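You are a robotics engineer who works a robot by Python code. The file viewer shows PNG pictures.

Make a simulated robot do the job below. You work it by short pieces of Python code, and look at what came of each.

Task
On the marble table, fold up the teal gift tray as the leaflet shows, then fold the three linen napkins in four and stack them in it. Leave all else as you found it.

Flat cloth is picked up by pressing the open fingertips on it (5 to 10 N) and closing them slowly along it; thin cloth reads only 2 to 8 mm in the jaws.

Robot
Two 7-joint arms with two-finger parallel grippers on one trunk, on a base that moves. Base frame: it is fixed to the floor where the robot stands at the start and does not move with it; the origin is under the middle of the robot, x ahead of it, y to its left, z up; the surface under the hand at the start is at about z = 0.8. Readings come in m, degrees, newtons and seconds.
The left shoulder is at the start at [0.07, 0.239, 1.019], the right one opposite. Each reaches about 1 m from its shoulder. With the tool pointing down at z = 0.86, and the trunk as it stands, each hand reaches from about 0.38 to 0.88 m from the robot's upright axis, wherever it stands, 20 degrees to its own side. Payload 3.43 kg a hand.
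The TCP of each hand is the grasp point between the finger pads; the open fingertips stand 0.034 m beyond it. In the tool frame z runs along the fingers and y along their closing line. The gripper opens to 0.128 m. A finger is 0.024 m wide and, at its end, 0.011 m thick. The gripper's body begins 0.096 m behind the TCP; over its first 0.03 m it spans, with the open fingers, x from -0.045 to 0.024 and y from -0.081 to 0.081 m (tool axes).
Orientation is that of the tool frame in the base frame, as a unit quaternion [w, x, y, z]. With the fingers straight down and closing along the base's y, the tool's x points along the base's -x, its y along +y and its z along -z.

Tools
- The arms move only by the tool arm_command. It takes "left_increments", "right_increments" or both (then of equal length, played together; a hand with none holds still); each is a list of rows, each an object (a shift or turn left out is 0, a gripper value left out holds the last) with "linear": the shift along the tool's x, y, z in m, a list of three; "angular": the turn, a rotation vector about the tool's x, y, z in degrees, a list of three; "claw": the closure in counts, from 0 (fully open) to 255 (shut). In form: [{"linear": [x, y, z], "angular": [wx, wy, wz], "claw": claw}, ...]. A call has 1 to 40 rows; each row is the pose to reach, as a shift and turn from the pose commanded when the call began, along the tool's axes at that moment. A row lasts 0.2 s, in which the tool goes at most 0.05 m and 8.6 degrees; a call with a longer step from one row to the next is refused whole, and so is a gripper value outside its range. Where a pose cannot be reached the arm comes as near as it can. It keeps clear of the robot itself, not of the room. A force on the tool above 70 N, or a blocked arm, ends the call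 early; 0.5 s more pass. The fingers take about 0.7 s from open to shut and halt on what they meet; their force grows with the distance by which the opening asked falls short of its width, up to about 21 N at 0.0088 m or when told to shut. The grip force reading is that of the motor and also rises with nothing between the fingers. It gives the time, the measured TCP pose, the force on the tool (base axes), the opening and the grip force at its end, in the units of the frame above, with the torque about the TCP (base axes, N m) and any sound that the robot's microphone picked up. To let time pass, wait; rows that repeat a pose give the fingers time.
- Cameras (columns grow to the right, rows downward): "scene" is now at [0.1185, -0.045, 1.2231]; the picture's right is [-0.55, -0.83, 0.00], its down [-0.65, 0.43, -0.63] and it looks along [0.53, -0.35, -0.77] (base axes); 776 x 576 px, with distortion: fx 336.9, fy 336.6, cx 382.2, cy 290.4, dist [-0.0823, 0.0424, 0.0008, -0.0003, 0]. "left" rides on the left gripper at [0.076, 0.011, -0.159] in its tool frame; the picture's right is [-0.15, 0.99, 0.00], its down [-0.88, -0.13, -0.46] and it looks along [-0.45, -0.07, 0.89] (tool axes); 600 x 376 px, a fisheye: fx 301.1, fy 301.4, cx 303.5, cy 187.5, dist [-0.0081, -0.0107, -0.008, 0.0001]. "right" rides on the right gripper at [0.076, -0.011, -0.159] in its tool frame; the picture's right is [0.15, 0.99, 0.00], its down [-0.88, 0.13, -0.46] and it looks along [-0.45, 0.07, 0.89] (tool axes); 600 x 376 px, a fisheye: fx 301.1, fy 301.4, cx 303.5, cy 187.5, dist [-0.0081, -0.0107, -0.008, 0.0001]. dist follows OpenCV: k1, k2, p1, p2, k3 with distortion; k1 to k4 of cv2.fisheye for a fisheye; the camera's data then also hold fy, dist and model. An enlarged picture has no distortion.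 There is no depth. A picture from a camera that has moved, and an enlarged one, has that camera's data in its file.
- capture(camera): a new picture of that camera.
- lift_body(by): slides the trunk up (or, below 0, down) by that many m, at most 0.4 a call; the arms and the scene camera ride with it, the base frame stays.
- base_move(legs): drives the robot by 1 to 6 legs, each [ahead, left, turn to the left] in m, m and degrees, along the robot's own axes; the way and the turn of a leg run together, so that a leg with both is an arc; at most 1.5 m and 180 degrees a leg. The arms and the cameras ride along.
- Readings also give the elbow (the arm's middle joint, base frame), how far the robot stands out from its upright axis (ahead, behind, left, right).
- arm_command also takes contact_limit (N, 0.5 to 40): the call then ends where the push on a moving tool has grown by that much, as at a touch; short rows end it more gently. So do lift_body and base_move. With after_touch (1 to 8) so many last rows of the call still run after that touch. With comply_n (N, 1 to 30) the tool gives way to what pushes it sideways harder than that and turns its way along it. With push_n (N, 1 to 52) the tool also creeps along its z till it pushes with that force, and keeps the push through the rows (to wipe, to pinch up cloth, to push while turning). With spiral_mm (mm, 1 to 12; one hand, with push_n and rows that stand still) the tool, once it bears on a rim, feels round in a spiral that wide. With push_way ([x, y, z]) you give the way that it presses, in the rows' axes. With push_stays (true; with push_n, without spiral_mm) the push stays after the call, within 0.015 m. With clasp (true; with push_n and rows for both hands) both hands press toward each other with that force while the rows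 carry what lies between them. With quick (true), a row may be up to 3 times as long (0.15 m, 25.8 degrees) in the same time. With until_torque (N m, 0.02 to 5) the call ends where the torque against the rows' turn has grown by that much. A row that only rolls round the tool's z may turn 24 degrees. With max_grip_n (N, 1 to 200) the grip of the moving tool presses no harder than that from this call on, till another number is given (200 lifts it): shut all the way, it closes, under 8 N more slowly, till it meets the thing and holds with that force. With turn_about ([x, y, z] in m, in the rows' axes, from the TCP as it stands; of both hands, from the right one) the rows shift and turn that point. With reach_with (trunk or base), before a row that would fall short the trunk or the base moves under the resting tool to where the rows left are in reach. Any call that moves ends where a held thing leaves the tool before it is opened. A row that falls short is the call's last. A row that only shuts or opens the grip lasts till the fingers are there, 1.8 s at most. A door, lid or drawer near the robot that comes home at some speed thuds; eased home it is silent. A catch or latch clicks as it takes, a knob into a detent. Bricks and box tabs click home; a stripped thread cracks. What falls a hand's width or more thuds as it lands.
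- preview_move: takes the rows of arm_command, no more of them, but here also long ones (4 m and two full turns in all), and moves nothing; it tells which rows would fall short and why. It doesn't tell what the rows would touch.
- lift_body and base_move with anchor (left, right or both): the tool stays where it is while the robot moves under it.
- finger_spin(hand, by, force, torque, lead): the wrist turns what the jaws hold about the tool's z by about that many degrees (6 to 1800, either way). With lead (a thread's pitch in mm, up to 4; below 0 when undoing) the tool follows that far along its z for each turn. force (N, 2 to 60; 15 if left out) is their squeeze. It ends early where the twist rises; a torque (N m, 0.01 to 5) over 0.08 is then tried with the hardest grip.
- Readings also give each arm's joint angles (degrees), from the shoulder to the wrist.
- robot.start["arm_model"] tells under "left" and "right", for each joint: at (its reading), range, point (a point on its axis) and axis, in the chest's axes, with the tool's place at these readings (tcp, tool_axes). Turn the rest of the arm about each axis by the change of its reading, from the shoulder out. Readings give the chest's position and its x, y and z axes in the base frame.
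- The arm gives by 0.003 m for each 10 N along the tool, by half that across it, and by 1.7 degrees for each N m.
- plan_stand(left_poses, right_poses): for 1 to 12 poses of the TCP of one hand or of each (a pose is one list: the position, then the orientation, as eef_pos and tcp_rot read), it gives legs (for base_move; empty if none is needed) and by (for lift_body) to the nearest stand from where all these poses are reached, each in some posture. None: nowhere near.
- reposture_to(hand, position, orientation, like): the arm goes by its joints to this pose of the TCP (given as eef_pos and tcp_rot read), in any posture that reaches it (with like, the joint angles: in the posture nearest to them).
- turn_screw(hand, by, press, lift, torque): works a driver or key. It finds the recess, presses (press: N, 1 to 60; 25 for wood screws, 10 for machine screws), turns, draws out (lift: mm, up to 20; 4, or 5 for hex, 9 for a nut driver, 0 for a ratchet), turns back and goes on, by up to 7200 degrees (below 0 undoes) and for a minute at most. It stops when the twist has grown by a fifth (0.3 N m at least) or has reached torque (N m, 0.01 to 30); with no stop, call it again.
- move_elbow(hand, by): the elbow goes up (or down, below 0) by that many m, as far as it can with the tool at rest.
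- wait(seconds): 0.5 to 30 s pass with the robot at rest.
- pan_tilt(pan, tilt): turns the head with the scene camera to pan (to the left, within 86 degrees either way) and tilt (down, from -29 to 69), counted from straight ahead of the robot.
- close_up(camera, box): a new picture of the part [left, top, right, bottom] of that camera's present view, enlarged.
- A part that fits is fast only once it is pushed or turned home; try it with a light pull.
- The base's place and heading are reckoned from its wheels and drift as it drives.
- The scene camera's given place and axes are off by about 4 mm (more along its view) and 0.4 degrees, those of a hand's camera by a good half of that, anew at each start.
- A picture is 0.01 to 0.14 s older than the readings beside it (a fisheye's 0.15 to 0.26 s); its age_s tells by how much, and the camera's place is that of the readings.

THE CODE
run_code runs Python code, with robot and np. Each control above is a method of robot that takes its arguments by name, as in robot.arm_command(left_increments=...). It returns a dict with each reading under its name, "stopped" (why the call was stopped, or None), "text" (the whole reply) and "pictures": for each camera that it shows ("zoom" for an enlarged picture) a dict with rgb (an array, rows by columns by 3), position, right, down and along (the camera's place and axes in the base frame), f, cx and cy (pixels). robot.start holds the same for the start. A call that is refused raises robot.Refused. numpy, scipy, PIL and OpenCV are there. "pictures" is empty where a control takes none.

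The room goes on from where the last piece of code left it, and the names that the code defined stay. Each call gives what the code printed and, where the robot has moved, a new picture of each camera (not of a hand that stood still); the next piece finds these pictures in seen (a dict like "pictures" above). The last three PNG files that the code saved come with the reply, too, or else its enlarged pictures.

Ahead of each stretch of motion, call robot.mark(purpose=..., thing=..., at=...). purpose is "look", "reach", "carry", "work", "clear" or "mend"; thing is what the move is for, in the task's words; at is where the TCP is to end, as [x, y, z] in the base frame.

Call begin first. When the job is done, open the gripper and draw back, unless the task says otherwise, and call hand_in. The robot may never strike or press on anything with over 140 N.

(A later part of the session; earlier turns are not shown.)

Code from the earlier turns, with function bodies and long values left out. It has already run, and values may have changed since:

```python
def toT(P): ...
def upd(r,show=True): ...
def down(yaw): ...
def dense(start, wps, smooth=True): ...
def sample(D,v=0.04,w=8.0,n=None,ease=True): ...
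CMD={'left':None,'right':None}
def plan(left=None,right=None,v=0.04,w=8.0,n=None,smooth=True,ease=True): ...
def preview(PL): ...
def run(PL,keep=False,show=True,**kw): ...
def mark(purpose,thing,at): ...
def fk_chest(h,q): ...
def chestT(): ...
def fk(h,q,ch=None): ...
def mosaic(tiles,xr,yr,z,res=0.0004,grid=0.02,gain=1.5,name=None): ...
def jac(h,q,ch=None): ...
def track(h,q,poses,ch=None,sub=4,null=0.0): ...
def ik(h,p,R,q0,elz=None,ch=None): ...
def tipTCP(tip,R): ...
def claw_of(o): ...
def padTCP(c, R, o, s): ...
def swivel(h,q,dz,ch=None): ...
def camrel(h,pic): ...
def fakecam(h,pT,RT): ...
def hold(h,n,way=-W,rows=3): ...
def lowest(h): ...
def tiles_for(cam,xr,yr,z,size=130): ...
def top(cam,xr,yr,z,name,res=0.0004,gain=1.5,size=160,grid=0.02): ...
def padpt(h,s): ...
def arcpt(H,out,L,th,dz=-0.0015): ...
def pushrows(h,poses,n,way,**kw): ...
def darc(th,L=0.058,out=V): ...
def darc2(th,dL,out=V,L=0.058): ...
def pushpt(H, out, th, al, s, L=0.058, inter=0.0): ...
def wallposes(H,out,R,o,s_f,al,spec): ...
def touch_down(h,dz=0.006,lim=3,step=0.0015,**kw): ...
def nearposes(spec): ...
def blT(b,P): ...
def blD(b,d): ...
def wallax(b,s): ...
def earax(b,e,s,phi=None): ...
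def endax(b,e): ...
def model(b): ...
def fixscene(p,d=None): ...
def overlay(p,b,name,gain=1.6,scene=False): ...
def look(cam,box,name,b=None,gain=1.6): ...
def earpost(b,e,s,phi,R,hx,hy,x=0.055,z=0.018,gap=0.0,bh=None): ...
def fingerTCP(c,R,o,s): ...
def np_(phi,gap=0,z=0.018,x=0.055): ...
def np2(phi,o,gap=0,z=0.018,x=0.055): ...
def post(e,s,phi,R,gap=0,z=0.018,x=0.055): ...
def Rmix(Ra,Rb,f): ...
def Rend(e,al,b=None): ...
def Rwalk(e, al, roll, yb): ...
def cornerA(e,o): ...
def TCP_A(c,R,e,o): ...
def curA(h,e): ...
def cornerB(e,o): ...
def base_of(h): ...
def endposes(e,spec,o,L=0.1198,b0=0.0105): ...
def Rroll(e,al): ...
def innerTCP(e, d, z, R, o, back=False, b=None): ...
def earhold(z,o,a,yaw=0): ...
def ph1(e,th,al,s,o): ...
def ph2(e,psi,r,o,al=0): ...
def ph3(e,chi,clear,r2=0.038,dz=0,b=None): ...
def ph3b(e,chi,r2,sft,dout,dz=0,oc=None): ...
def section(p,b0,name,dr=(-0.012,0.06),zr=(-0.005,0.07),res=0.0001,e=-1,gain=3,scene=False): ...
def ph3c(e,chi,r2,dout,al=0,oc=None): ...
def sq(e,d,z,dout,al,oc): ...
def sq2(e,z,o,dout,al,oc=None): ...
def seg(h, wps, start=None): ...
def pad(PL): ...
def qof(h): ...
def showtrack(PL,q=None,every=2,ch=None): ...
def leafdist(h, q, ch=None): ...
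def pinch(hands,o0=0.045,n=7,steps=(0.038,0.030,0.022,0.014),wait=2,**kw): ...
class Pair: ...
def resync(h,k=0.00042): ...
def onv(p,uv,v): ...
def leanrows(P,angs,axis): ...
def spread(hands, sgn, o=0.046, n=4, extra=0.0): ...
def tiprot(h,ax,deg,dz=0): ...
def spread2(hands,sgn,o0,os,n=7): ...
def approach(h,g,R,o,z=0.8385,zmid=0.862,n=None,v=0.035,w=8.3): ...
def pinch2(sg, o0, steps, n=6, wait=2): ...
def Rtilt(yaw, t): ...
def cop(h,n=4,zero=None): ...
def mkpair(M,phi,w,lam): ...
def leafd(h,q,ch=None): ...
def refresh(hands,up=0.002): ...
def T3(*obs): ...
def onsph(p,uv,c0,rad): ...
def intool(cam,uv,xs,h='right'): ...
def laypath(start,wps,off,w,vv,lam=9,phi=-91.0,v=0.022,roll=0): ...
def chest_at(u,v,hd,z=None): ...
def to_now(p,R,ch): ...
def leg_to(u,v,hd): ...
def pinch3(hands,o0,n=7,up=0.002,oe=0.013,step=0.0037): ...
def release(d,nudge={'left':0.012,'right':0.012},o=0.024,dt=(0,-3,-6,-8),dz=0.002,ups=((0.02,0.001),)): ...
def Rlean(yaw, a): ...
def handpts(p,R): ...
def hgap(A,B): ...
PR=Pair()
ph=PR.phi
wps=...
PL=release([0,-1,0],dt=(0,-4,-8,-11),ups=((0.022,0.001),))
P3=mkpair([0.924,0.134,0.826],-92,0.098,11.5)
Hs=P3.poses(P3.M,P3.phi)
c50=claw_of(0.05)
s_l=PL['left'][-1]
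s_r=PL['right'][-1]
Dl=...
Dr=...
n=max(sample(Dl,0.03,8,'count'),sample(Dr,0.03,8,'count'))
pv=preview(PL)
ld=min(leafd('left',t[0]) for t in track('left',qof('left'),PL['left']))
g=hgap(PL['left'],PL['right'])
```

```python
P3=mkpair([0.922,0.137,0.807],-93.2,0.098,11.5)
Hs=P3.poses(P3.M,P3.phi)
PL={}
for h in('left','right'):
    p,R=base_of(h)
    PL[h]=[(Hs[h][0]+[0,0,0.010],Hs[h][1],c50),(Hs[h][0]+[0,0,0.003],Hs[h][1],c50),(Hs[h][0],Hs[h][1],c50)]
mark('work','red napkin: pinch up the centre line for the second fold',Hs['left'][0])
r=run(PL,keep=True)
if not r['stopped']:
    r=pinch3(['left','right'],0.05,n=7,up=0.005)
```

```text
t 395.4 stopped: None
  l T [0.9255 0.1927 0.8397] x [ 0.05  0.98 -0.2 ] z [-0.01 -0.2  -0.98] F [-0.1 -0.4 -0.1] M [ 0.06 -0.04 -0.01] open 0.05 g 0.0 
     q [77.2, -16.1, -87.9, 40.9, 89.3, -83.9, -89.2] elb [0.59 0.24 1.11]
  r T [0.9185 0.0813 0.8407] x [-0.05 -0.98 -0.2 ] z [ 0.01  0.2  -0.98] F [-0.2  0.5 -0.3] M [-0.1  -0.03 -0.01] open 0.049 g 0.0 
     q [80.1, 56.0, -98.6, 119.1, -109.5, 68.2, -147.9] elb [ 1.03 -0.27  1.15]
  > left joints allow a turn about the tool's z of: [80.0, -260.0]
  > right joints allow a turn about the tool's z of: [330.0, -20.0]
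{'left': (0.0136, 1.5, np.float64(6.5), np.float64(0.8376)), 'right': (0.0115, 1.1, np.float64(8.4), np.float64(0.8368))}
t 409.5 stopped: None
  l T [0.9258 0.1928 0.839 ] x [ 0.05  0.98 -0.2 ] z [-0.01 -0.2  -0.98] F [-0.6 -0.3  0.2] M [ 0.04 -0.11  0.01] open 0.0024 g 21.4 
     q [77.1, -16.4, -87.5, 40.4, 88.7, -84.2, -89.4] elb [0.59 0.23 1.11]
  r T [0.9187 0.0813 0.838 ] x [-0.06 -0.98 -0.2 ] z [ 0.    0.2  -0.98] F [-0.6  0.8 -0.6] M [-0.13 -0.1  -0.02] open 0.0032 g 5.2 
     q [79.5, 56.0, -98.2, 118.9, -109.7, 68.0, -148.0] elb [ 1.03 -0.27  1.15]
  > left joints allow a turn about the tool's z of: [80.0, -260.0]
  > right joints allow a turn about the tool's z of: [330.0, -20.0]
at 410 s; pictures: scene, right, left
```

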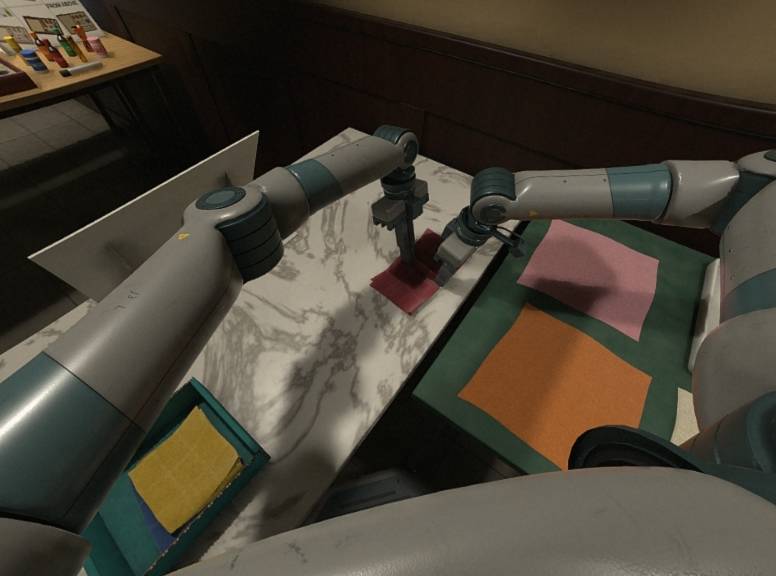

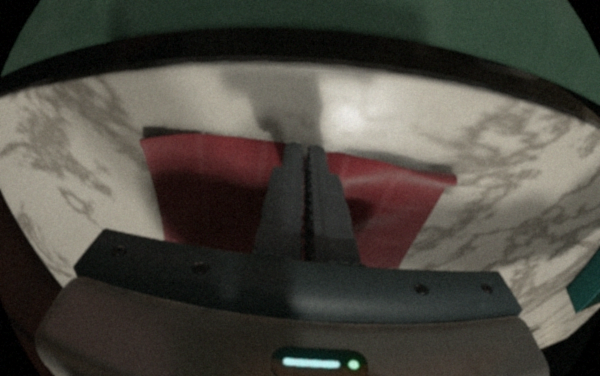

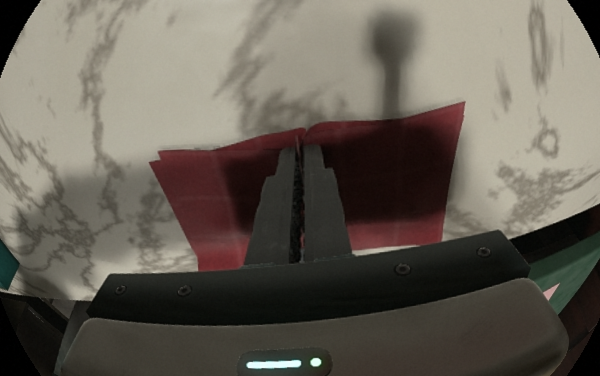

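```python
b=look('left',[250,105,350,185],'b.png',None,3.0)
c=look('right',[240,110,380,200],'c.png',None,3.0)
Tl=top('left',(0.77,1.08),(0.04,0.25),0.803,'a.png',0.00035,2.2,grid=0.01)
```

```text
at 410 s; pictures: b.png, c.png, a.png
```

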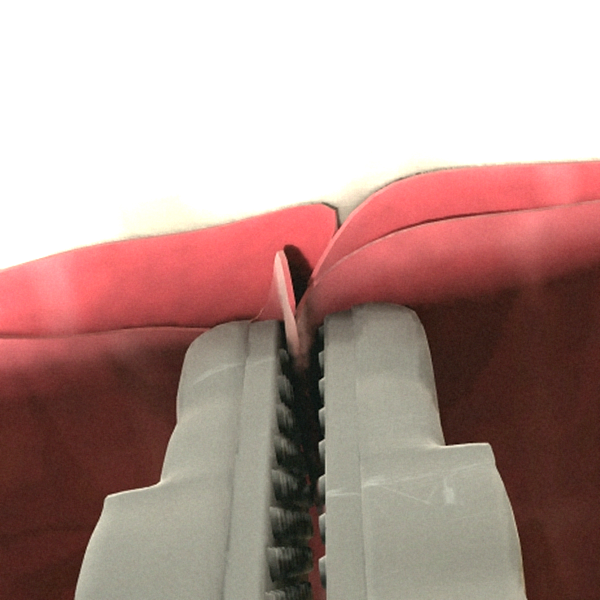

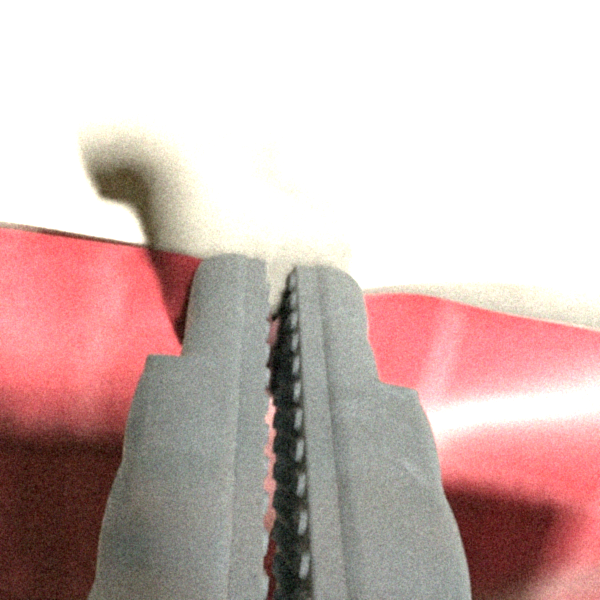

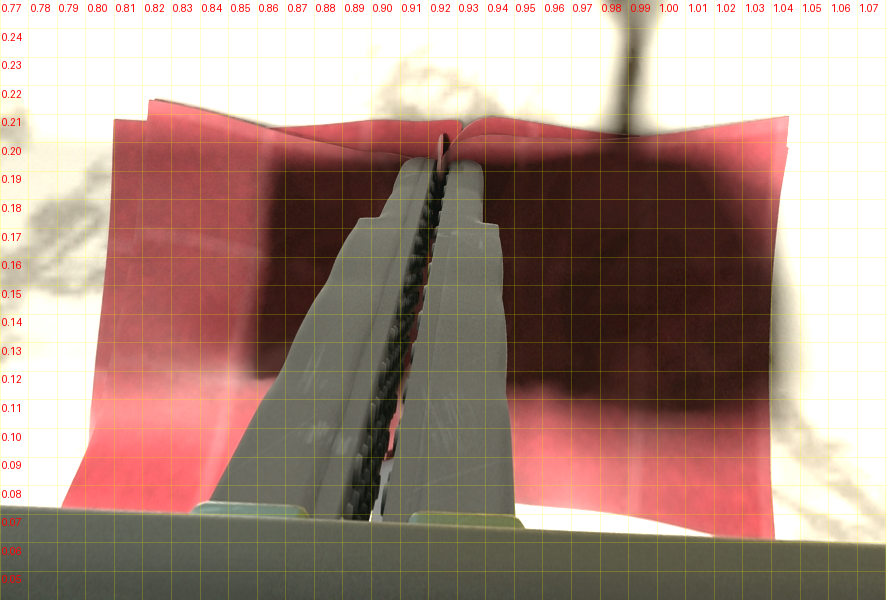

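```python
r=refresh(['right'],0.001)
c=look('right',[240,110,380,200],'c.png',None,2.4)
```

```text
t 410.8 stopped: None
  l T [0.9258 0.1928 0.8389] x [ 0.05  0.98 -0.2 ] z [-0.01 -0.2  -0.98] F [-0.6 -0.3  0.2] M [ 0.07 -0.12  0.  ] open 0.0024 g 21.4 
     q [77.0, -16.4, -87.5, 40.4, 88.7, -84.2, -89.5] elb [0.59 0.23 1.11]
  r T [0.9189 0.081  0.839 ] x [-0.06 -0.98 -0.21] z [ 0.01  0.21 -0.98] F [-0.5  0.1 -0.7] M [-0.01 -0.1  -0.03] open 0.0024 g 21.4 
     q [79.5, 56.2, -98.2, 119.2, -110.1, 68.0, -147.8] elb [ 1.03 -0.28  1.15]
  > right joints allow a turn about the tool's z of: [330.0, -20.0]
at 411 s; pictures: scene, c.png
```

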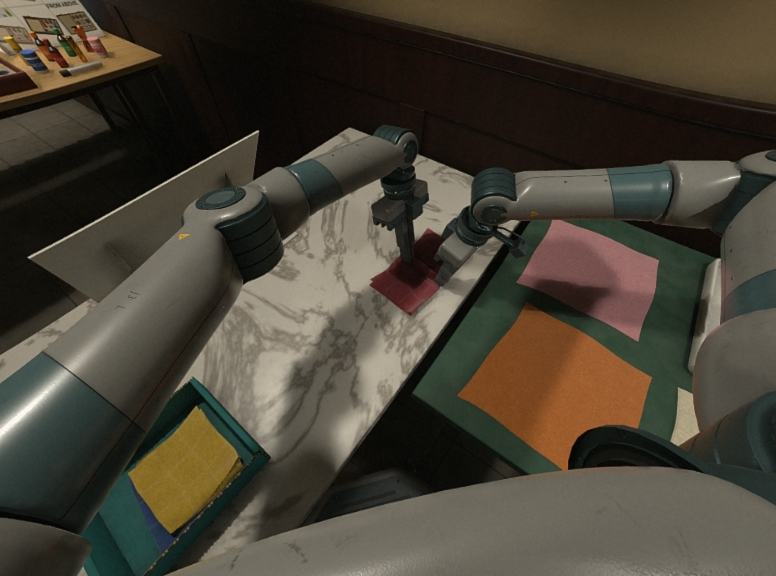

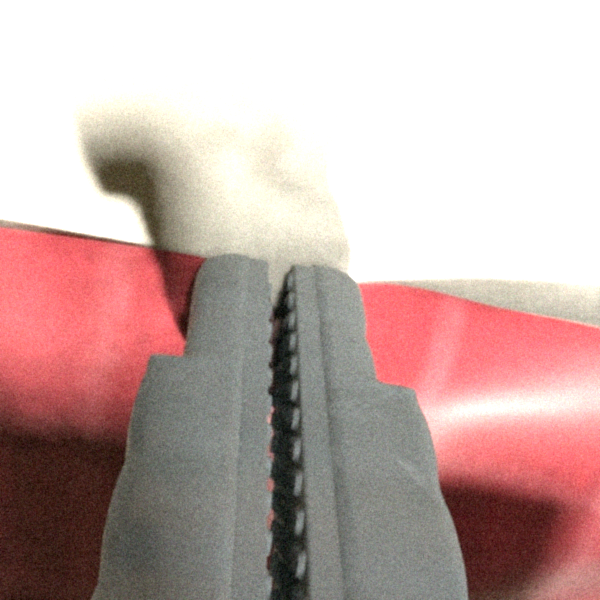

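```python
CMD['left']=None;CMD['right']=None
Pn=Pair();print(Pn.M,Pn.w,Pn.phi)
P3.M,P3.w,P3.phi=Pn.M,Pn.w,Pn.phi
wps=[((0.921,0.135,0.825),P3.phi,0),((0.918,0.131,0.848),P3.phi,0)]
PL=P3.plan(wps,v=0.018)
mark('work','red napkin: lift by the centre line for the second fold',(0.883,0.14,1.0))
r=run(PL,keep=True)
b=look('left',[220,70,380,200],'b.png',None,3.0)
a=look('scene',[360,215,480,325],'a.png',None,2.4)
```

```text
[0.9222 0.137  0.8057] 0.09833259511521876 -93.6391276689181
t 413.0 stopped: None
  l T [0.9202 0.1869 0.881 ] x [ 0.06  0.98 -0.21] z [-0.01 -0.21 -0.98] F [-0.4 -0.3 -0.8] M [ 0.03 -0.1   0.  ] open 0.0024 g 21.5 
     q [79.7, -14.0, -85.2, 47.4, 89.4, -87.1, -85.4] elb [0.58 0.25 1.13]
  r T [0.914  0.0748 0.8813] x [-0.06 -0.98 -0.2 ] z [ 0.01  0.2  -0.98] F [-0.9  0.9 -0.8] M [-0.12 -0.16 -0.04] open 0.0024 g 20.9 
     q [83.1, 57.4, -96.1, 122.5, -106.2, 72.4, -146.5] elb [ 1.04 -0.28  1.17]
  > left joints allow a turn about the tool's z of: [80.0, -260.0]
  > right joints allow a turn about the tool's z of: [320.0, -20.0]
at 413 s; pictures: scene, right, left, b.png, a.png
```

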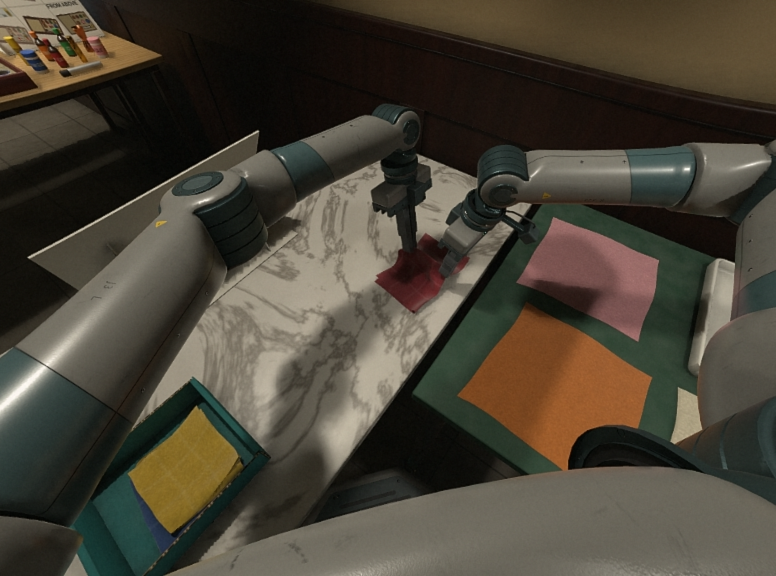

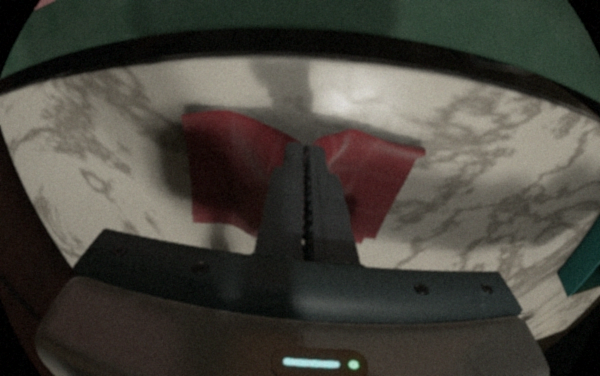

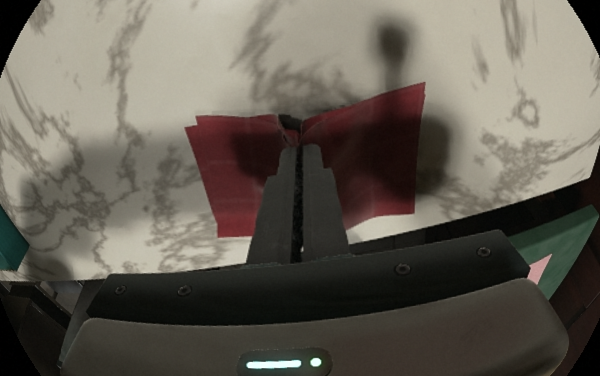

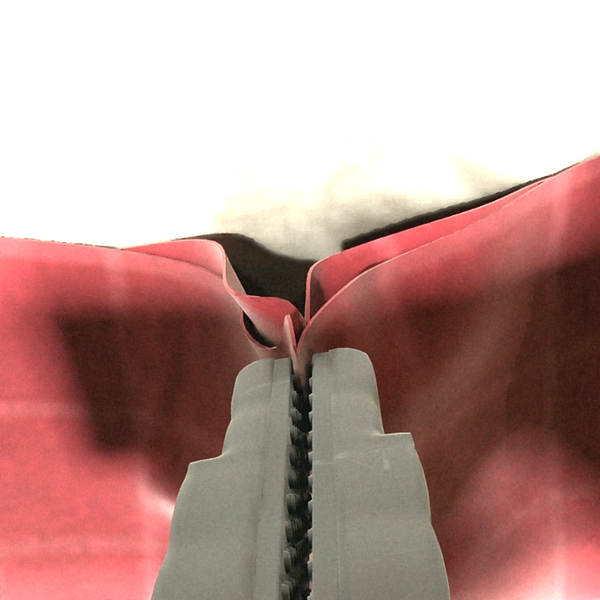

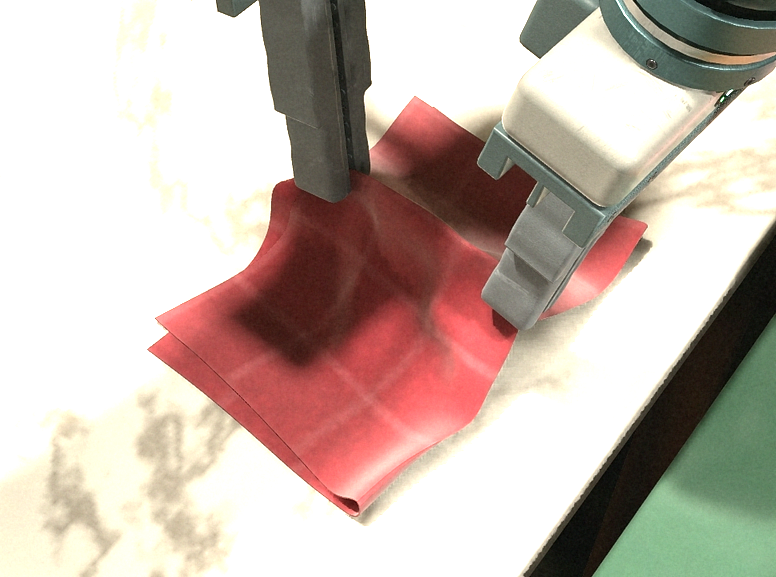

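```python
wps=[((0.912,0.122,0.89),P3.phi-1,0),((0.893,0.10,0.95),P3.phi-3,0),((0.875,0.085,0.970),P3.phi-5,0)]
PL=P3.plan(wps,v=0.026,start=((0.918,0.131,0.848),P3.phi,0))
pv=preview(PL)
if 'every row' in pv['text']:
    r=run(PL,keep=True)
    a=look('scene',[380,200,500,320],'a.png',None,2.4)
    b=look('left',[240,50,380,210],'b.png',None,2.6)
    c=look('right',[230,60,380,190],'c.png',None,2.4)
```

```text
8 rows: every row is in reach
t 415.1 stopped: None
  l T [0.882  0.1406 1.0032] x [ 0.15  0.97 -0.2 ] z [-0.03 -0.2  -0.98] F [-0.4  0.1 -0.2] M [ 0.01 -0.06  0.01] open 0.0024 g 21.2 
     q [88.4, -9.4, -81.0, 66.3, 95.9, -94.7, -74.6] elb [0.56 0.28 1.19]
  r T [0.8664 0.0306 1.0032] x [-0.15 -0.97 -0.19] z [ 0.03  0.19 -0.98] F [-0.3  0.6 -0.7] M [-0.09 -0.05 -0.01] open 0.0024 g 20.6 
     q [96.2, 60.0, -90.5, 135.7, -92.9, 83.9, -133.0] elb [ 1.04 -0.3   1.23]
  > left joints allow a turn about the tool's z of: [90.0, -250.0]
  > right joints allow a turn about the tool's z of: [300.0, -30.0]
at 415 s; pictures: scene, right, left, a.png, b.png, c.png
```

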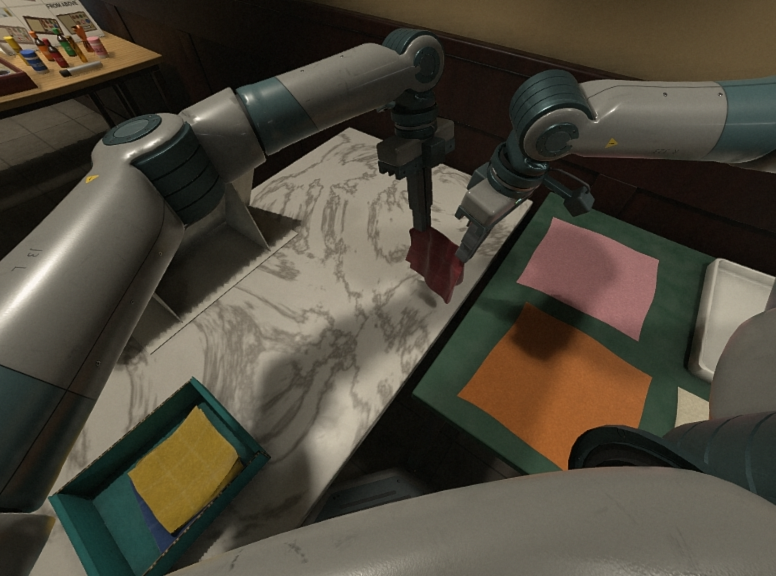

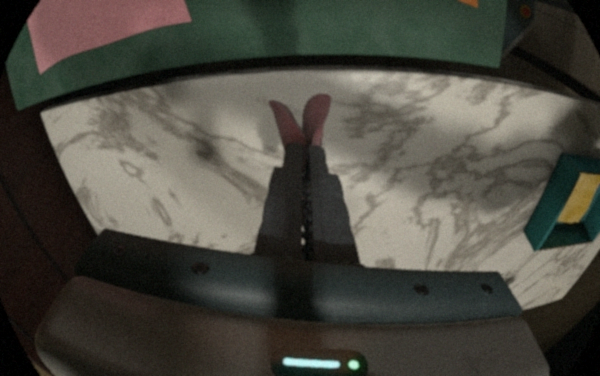

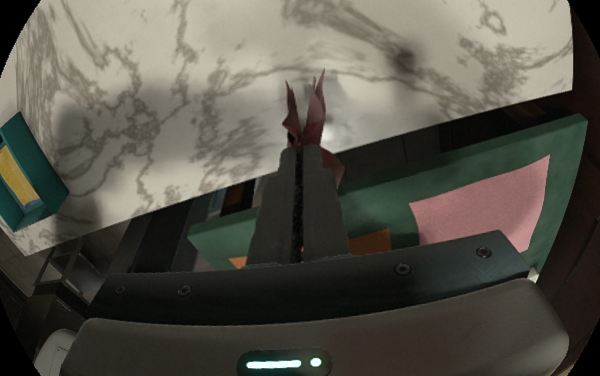

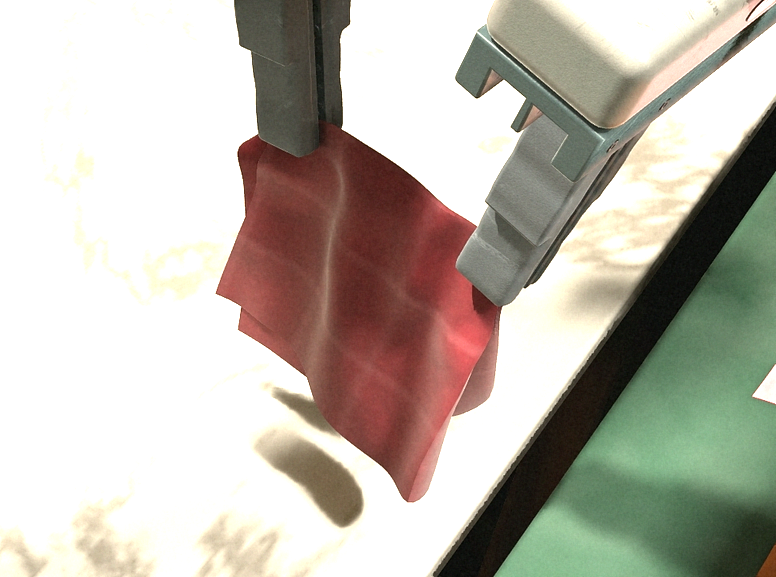

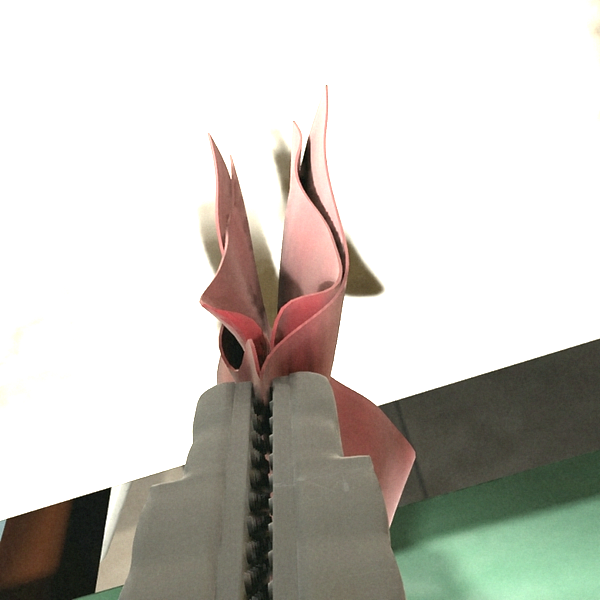

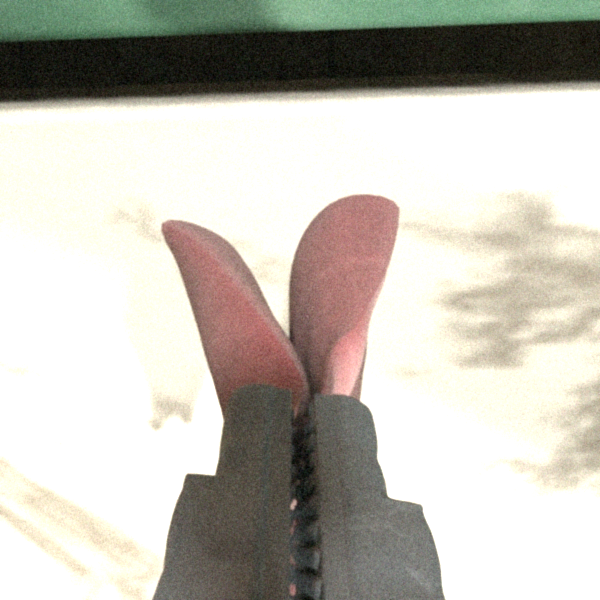

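```python
ch=chest_at(0.3425,-0.249,18)
pe=fk('left',qof('left'),ch)[0]
lds=[leafd('left',qof('left'),chest_at(0.381-0.0385*f,-0.182-0.067*f,37.6-19.6*f)) for f in np.linspace(0,1,5)];print(lds)
leg=leg_to(0.3425,-0.249,18);print(leg)
mark('carry','red napkin to the gift tray',pe)
r=robot.base_move(legs=[leg]);upd(r)
CMD['left']=None;CMD['right']=None
print(chestT());Pn=Pair();print(Pn.M,Pn.w,Pn.phi)
P3.M,P3.w,P3.phi=Pn.M,Pn.w,Pn.phi
wps=[((0.60,0.183,0.971),-86,0),((0.49,0.19,0.971),-91,0)]
PL=P3.plan(wps,v=0.03)
pv=preview(PL)
ld=min(leafd('left',t[0]) for t in track('left',qof('left'),PL['left']));print(ld)
if not r['stopped'] and 'every row' in pv['text'] and ld>0.06:
    mark('carry','red napkin to the gift tray',PL['left'][-1][0])
    r=run(PL,keep=True)
    Tl2=top('left',(0.19,0.53),(0.06,0.34),0.8608,'b.png',0.0004,1.9)
    a=look('scene',[290,280,390,380],'a.png',None,2.4)
    c=look('right',[240,60,380,180],'c.png',None,2.4)
```

```text
[0.137, 0.14, 0.145, 0.142, 0.127]
[-0.0768, 0.0024, 19.6]
t 417.4 stopped: None
  l T [0.7056 0.223  1.0035] x [-0.18  0.96 -0.2 ] z [ 0.04 -0.2  -0.98] F [-0.2  0.1  0.4] M [ 0.03 -0.04 -0.03] open 0.0024 g 20.8 
     q [88.4, -9.4, -81.0, 66.4, 95.9, -94.7, -74.6] elb [0.36 0.25 1.2 ]
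  r T [0.7274 0.1136 1.0037] x [ 0.18 -0.96 -0.2 ] z [-0.04  0.19 -0.98] F [-0.4  0.2 -0.2] M [-0.02 -0.08 -0.04] open 0.0024 g 21.3 
     q [96.1, 60.3, -90.3, 135.9, -92.8, 83.5, -133.0] elb [ 1.   -0.14  1.23]
(array([ 0.3403, -0.2488,  1.201 ]), array([[ 0.3117, -0.9502,  0.0028],
       [ 0.9501,  0.3118,  0.0031],
       [-0.0038,  0.0017,  1.    ]]))
[0.7165 0.1682 0.9703] 0.09804779700745228 -78.62658144953888
10 rows: every row is in reach
0.108
t 420.7 stopped: None
  l T [0.4912 0.2466 1.0032] x [ 0.01  0.98 -0.2 ] z [-0.01 -0.2  -0.98] F [-0.4 -0.4  0.2] M [ 0.1  -0.07  0.  ] open 0.0024 g 21.0 
     q [85.5, 18.7, -78.4, 101.5, 99.3, -98.8, -78.4] elb [0.16 0.32 1.18]
  r T [0.489  0.1345 1.004 ] x [-0.02 -0.98 -0.2 ] z [ 0.    0.2  -0.98] F [-0.3  0.3 -0.8] M [ 0.01 -0.04 -0.04] open 0.0024 g 21.2 
     q [97.1, 20.1, -90.1, 135.8, -95.4, 88.5, -81.2] elb [0.83 0.09 1.25]
  > left joints allow a turn about the tool's z of: [90.0, -290.0]
  > right joints allow a turn about the tool's z of: [250.0, -90.0]
at 421 s; pictures: scene, right, left, b.png, a.png, c.png
```

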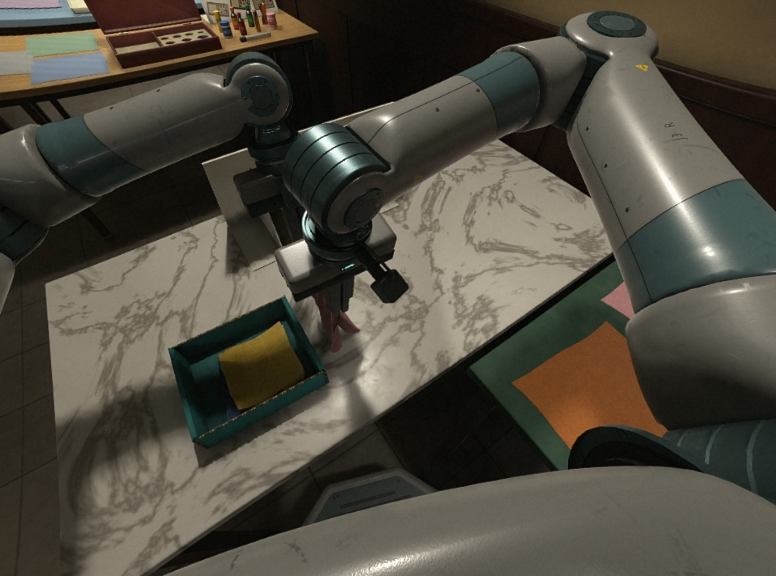

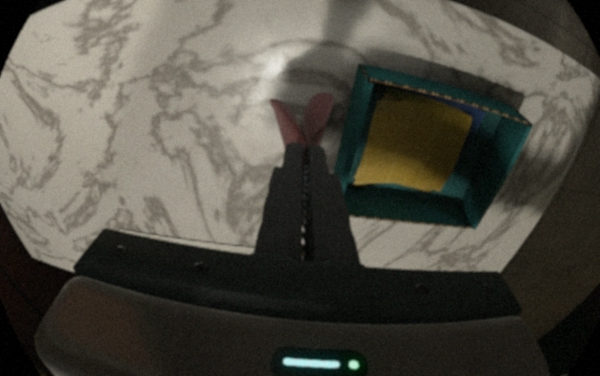

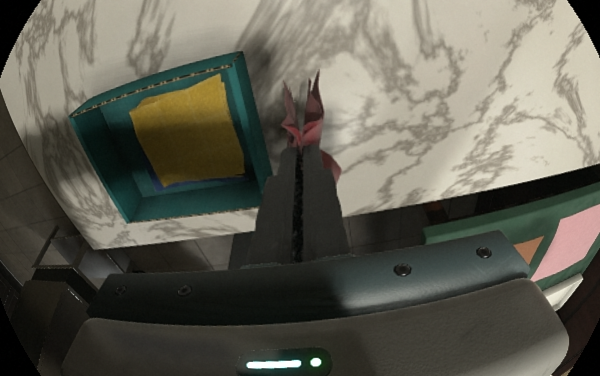

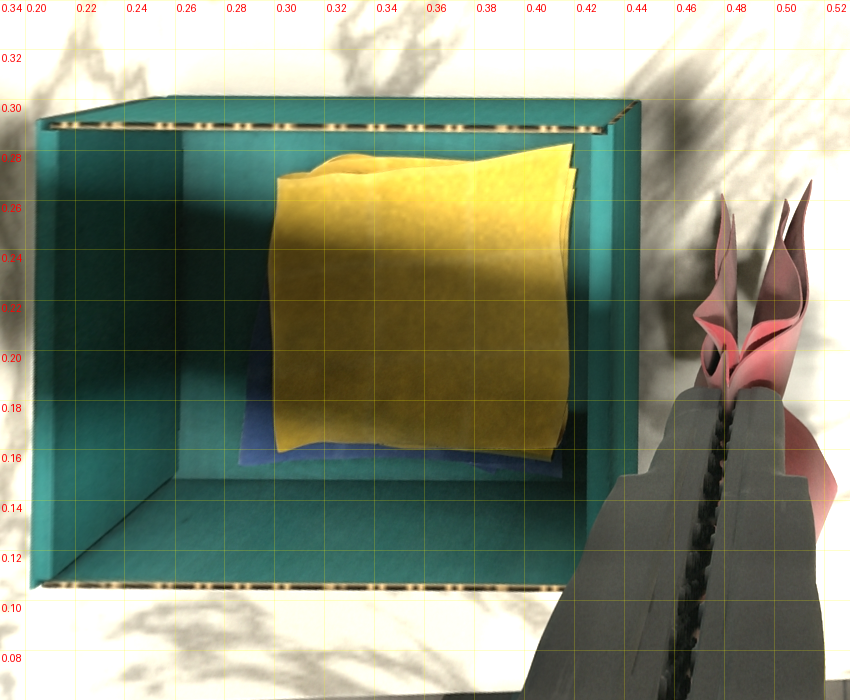

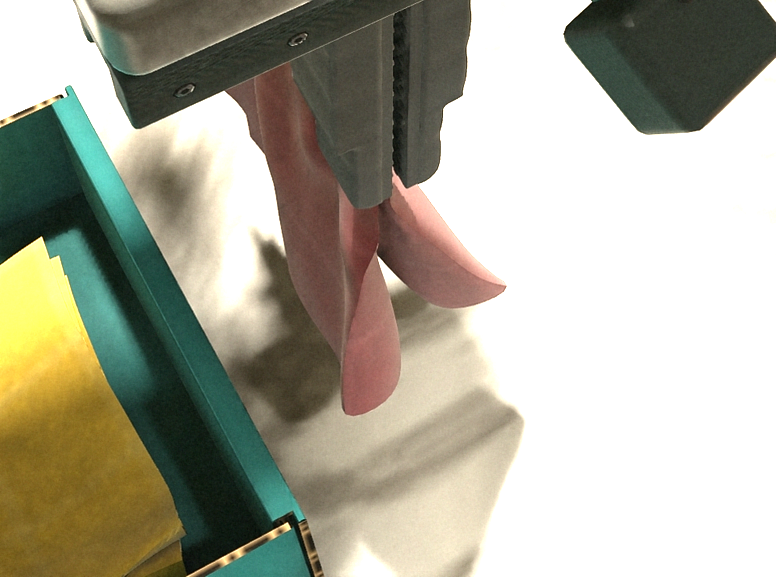

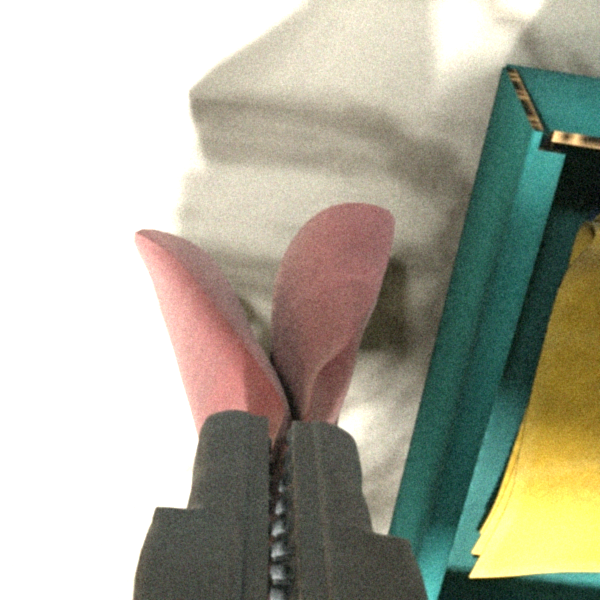

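```python
print('left corner',T3((fixscene(a),(346,413)),(c,(392,212))))
print('right corner',T3((fixscene(a),(506,288)),(c,(137,233))))
print('yellow far right top',T3((fixscene(a),(41,237)),(c,(470,577))))
Tl=top('left',(0.23,0.43),(0.10,0.30),0.822,'a.png',0.0003,1.7,grid=0.01)
Ts=top('scene',(0.23,0.43),(0.10,0.30),0.822,'b.png',0.0003,1.7,grid=0.01)
Tr=top('right',(0.23,0.43),(0.10,0.30),0.822,'c.png',0.0003,2.0,grid=0.01)
for k,T in(('l',Tl),('s',Ts),('r',Tr)):
    p=T[0] if isinstance(T,list) else T
    try: print(k,toT(np.array(p['position'])).round(3))
    except Exception as e: print(type(p),e)
```

```text
left corner (array([0.4619, 0.1328, 0.8598]), array([0.0001, 0.0001]))
right corner (array([0.5237, 0.1424, 0.867 ]), array([0.0015, 0.0015]))
yellow far right top (array([0.4063, 0.2682, 0.8231]), array([0.0003, 0.0003]))
l [0.505 0.353 1.144]
s [ 0.394 -0.137  1.4  ]
r [0.498 0.027 1.145]
at 421 s; pictures: a.png, b.png, c.png
```

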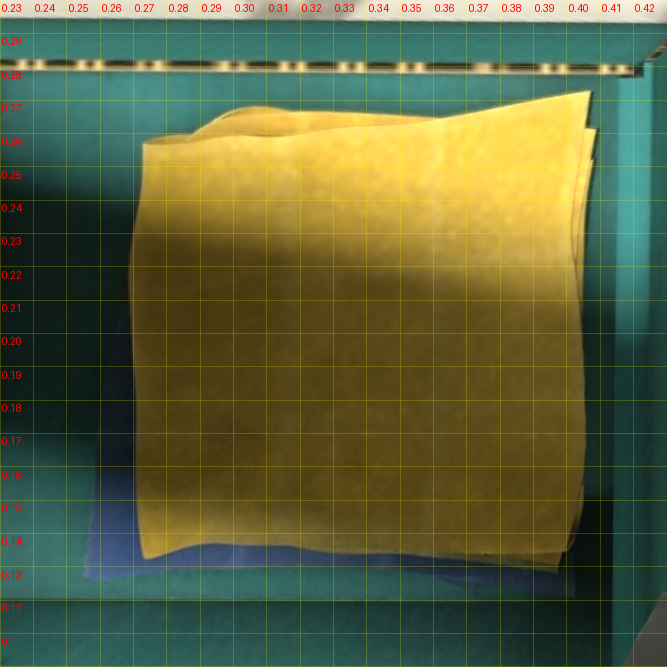

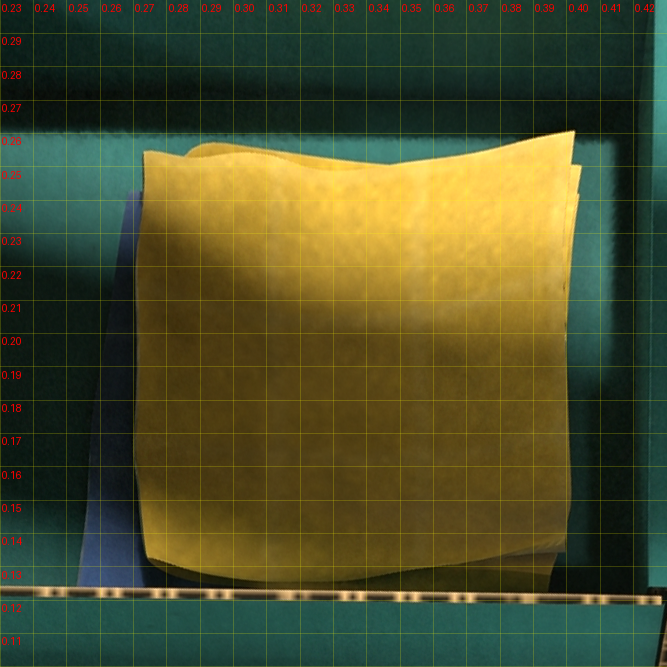

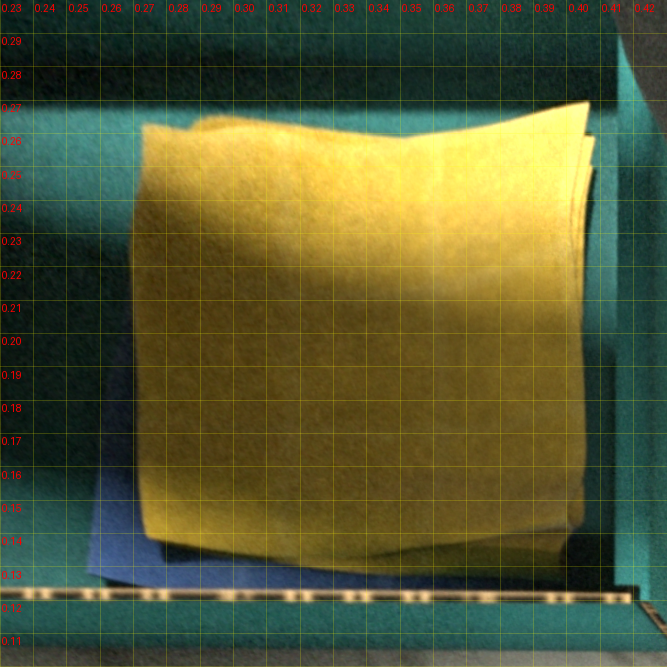

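```python
wl=[(0.478,0.952,0,0),(0.448,0.943,3,0),(0.412,0.939,16,1),(0.380,0.928,35,4),(0.345,0.899,66,8),(0.320,0.866,88,12),(0.301,0.843,88,14.4),(0.286,0.836,90,16)]
PL=laypath((0.490,0.970),wl,0,0.098,0.192,11.5,phi=-91,v=0.018,roll=2)
pv=preview(PL);qe=showtrack(PL,every=5)
ld=min(leafd('left',t[0]) for t in track('left',qof('left'),PL['left']));print(ld)
if 'every row' in pv['text'] and ld>0.06:
    mark('carry','red napkin: lay it folded in four on the yellow one in the tray',PL['left'][-1][0])
    r=run(PL,keep=True)
    a=look('scene',[200,290,340,430],'a.png',None,2.2)
    b=look('left',[250,70,460,250],'b.png',None,2.2)
    c=look('right',[140,90,360,260],'c.png',None,2.4)
```

```text
16 rows: every row is in reach
l 0 [0.486 0.245 0.995] [ 85.  19. -79. 102.  98. -98. -79.] 0.0 elb [0.16 0.32 1.17]
l 5 [0.404 0.247 0.971] [ 81.  31. -78. 112.  98. -96. -82.] 0.0 elb [0.06 0.31 1.15]
l 10 [0.329 0.249 0.919] [ 73.  46. -77. 120.  93. -87. -91.] 0.0 elb [-0.04  0.27  1.11]
l 15 [0.277 0.25  0.868] [  65.   56.  -76.  122.   90.  -78. -103.] 0.0 elb [-0.11  0.23  1.09]
r 0 [0.485 0.134 0.995] [ 96.  20. -91. 135. -97.  88. -81.] 0.0 elb [0.82 0.1  1.24]
r 5 [0.403 0.135 0.971] [ 94.   6. -93. 129. -98.  90. -74.] 0.0 elb [0.73 0.15 1.23]
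r 10 [0.329 0.137 0.919] [  91.  -10. -100.  116.  -99.   93.  -71.] 0.0 elb [0.62 0.17 1.21]
r 15 [0.277 0.138 0.868] [  88.  -21. -106.  104. -100.   94.  -73.] 0.0 elb [0.53 0.17 1.18]
0.092
t 425.5 stopped: None
  l T [0.2777 0.2496 0.8659] x [ 0.08  0.97 -0.23] z [ 0.27 -0.24 -0.93] F [-0.8  0.1 -0.6] M [ 0.   -0.17  0.02] open 0.0024 g 21.3 
     q [64.7, 56.0, -76.8, 121.7, 90.2, -77.1, -102.6] elb [-0.11  0.23  1.1 ]
  r T [0.2766 0.1387 0.8681] x [ 0.03 -0.99 -0.16] z [ 0.27  0.16 -0.95] F [-0.   0.1  0. ] M [-0.01  0.02 -0.02] open 0.0024 g 21.1 
     q [87.3, -20.9, -105.5, 104.0, -100.4, 94.6, -72.2] elb [0.53 0.17 1.18]
  > left joints allow a turn about the tool's z of: [70.0, -270.0]
  > right joints allow a turn about the tool's z of: [250.0, -100.0]
at 426 s; pictures: scene, right, left, a.png, b.png, c.png
```

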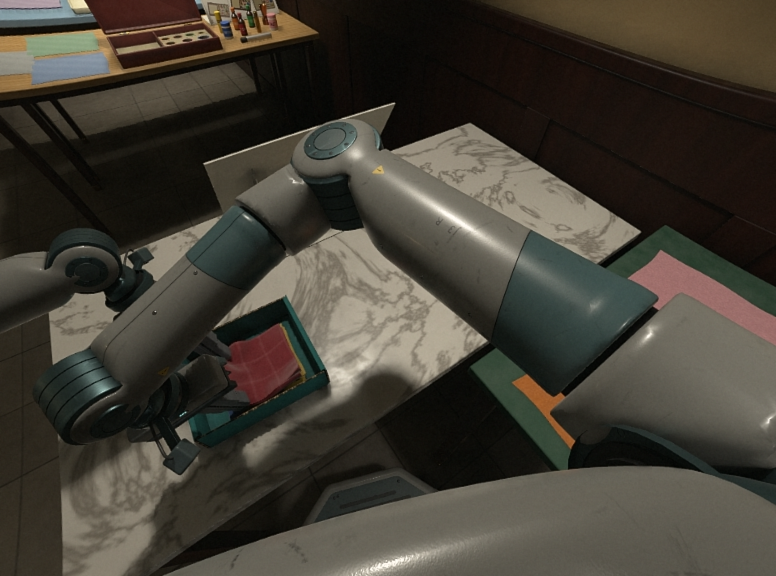

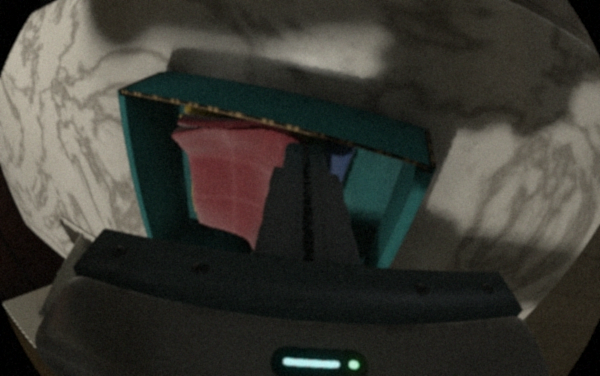

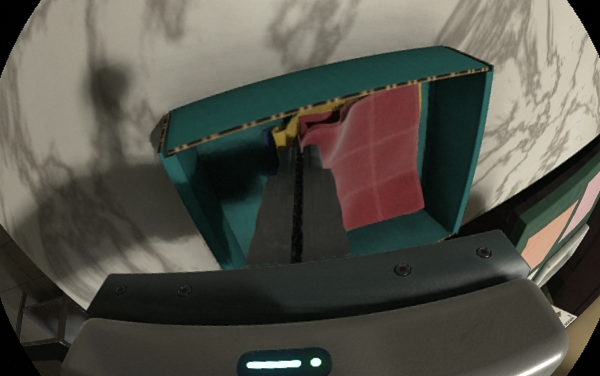

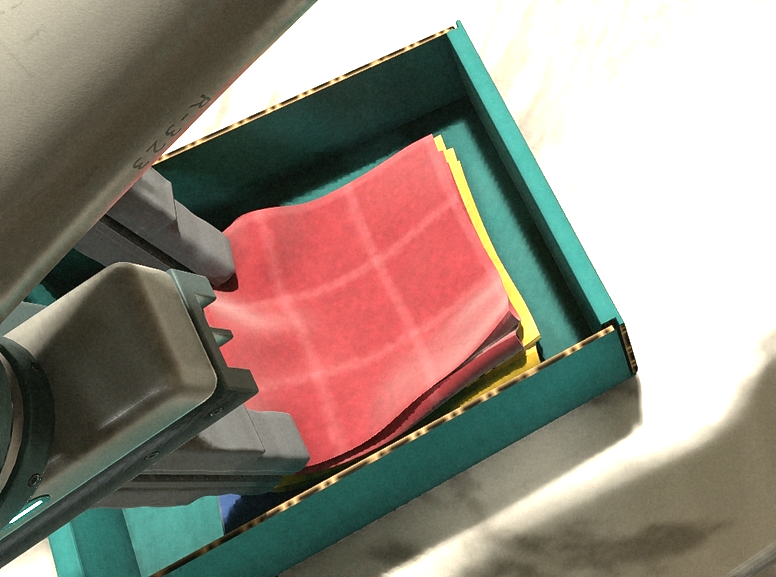

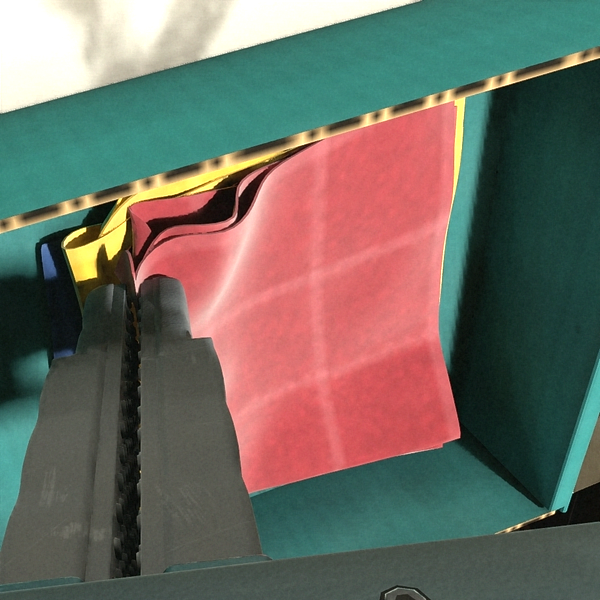

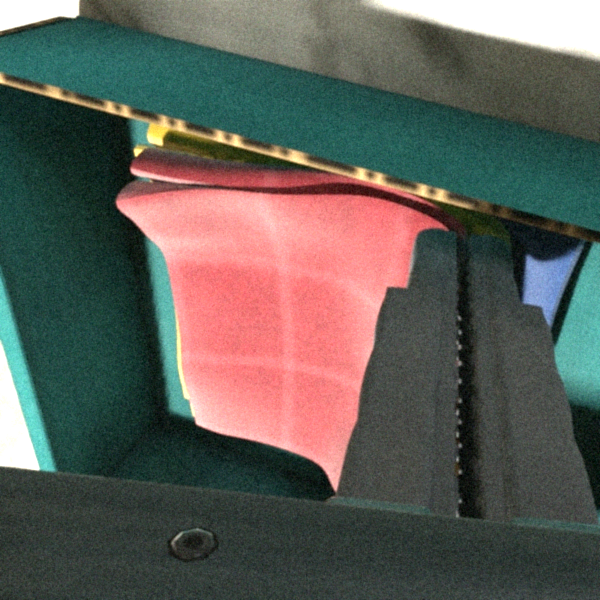

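```python
PL=release([-1,0,0],nudge={'left':0.011,'right':0.010},o=0.024,dt=(0,-3,-6,-8),ups=((0.02,0.001),(0.055,-0.003),(0.085,-0.014),(0.10,-0.03)))
pv=preview(PL)
for h in PL: print(h,[(p[0]+0.034*p[1][:,2]).round(3).tolist() for p in PL[h]])
if 'every row' in pv['text']:
    mark('clear','red napkin: let go in the tray and draw back',PL['left'][-1][0])
    r=run(PL,keep=True)
    a=look('scene',[200,290,340,430],'a.png',None,2.0)
    b=look('left',[220,30,440,220],'b.png',None,2.0)
    c=look('right',[170,50,390,240],'c.png',None,2.4)
```

```text
8 rows: every row is in reach
left [[0.28, 0.242, 0.837], [0.275, 0.242, 0.838], [0.269, 0.242, 0.838], [0.264, 0.242, 0.838], [0.263, 0.242, 0.856], [0.267, 0.242, 0.891], [0.278, 0.242, 0.921], [0.294, 0.242, 0.936]]
right [[0.28, 0.144, 0.837], [0.275, 0.144, 0.838], [0.269, 0.144, 0.838], [0.265, 0.144, 0.838], [0.264, 0.144, 0.856], [0.268, 0.144, 0.891], [0.279, 0.144, 0.921], [0.295, 0.144, 0.936]]
t 428.6 stopped: None
  l T [0.2909 0.25   0.9675] x [ 0.05  0.97 -0.23] z [ 0.13 -0.24 -0.96] F [-1.   0.5 -0.5] M [-0.09 -0.2   0.02] open 0.0234 g 0.1 
     q [77.5, 50.4, -74.4, 122.6, 100.2, -91.5, -91.5] elb [-0.07  0.26  1.14]
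  r T [0.2914 0.1388 0.9688] x [ 0.01 -0.99 -0.16] z [ 0.14  0.16 -0.98] F [0.  0.7 0. ] M [-0.1   0.   -0.02] open 0.0234 g 0.1 
     q [94.5, -13.6, -93.0, 112.6, -94.0, 95.3, -71.9] elb [0.59 0.17 1.23]
  > left joints allow a turn about the tool's z of: [80.0, -270.0]
  > right joints allow a turn about the tool's z of: [240.0, -100.0]
at 429 s; pictures: scene, right, left, a.png, b.png, c.png
```

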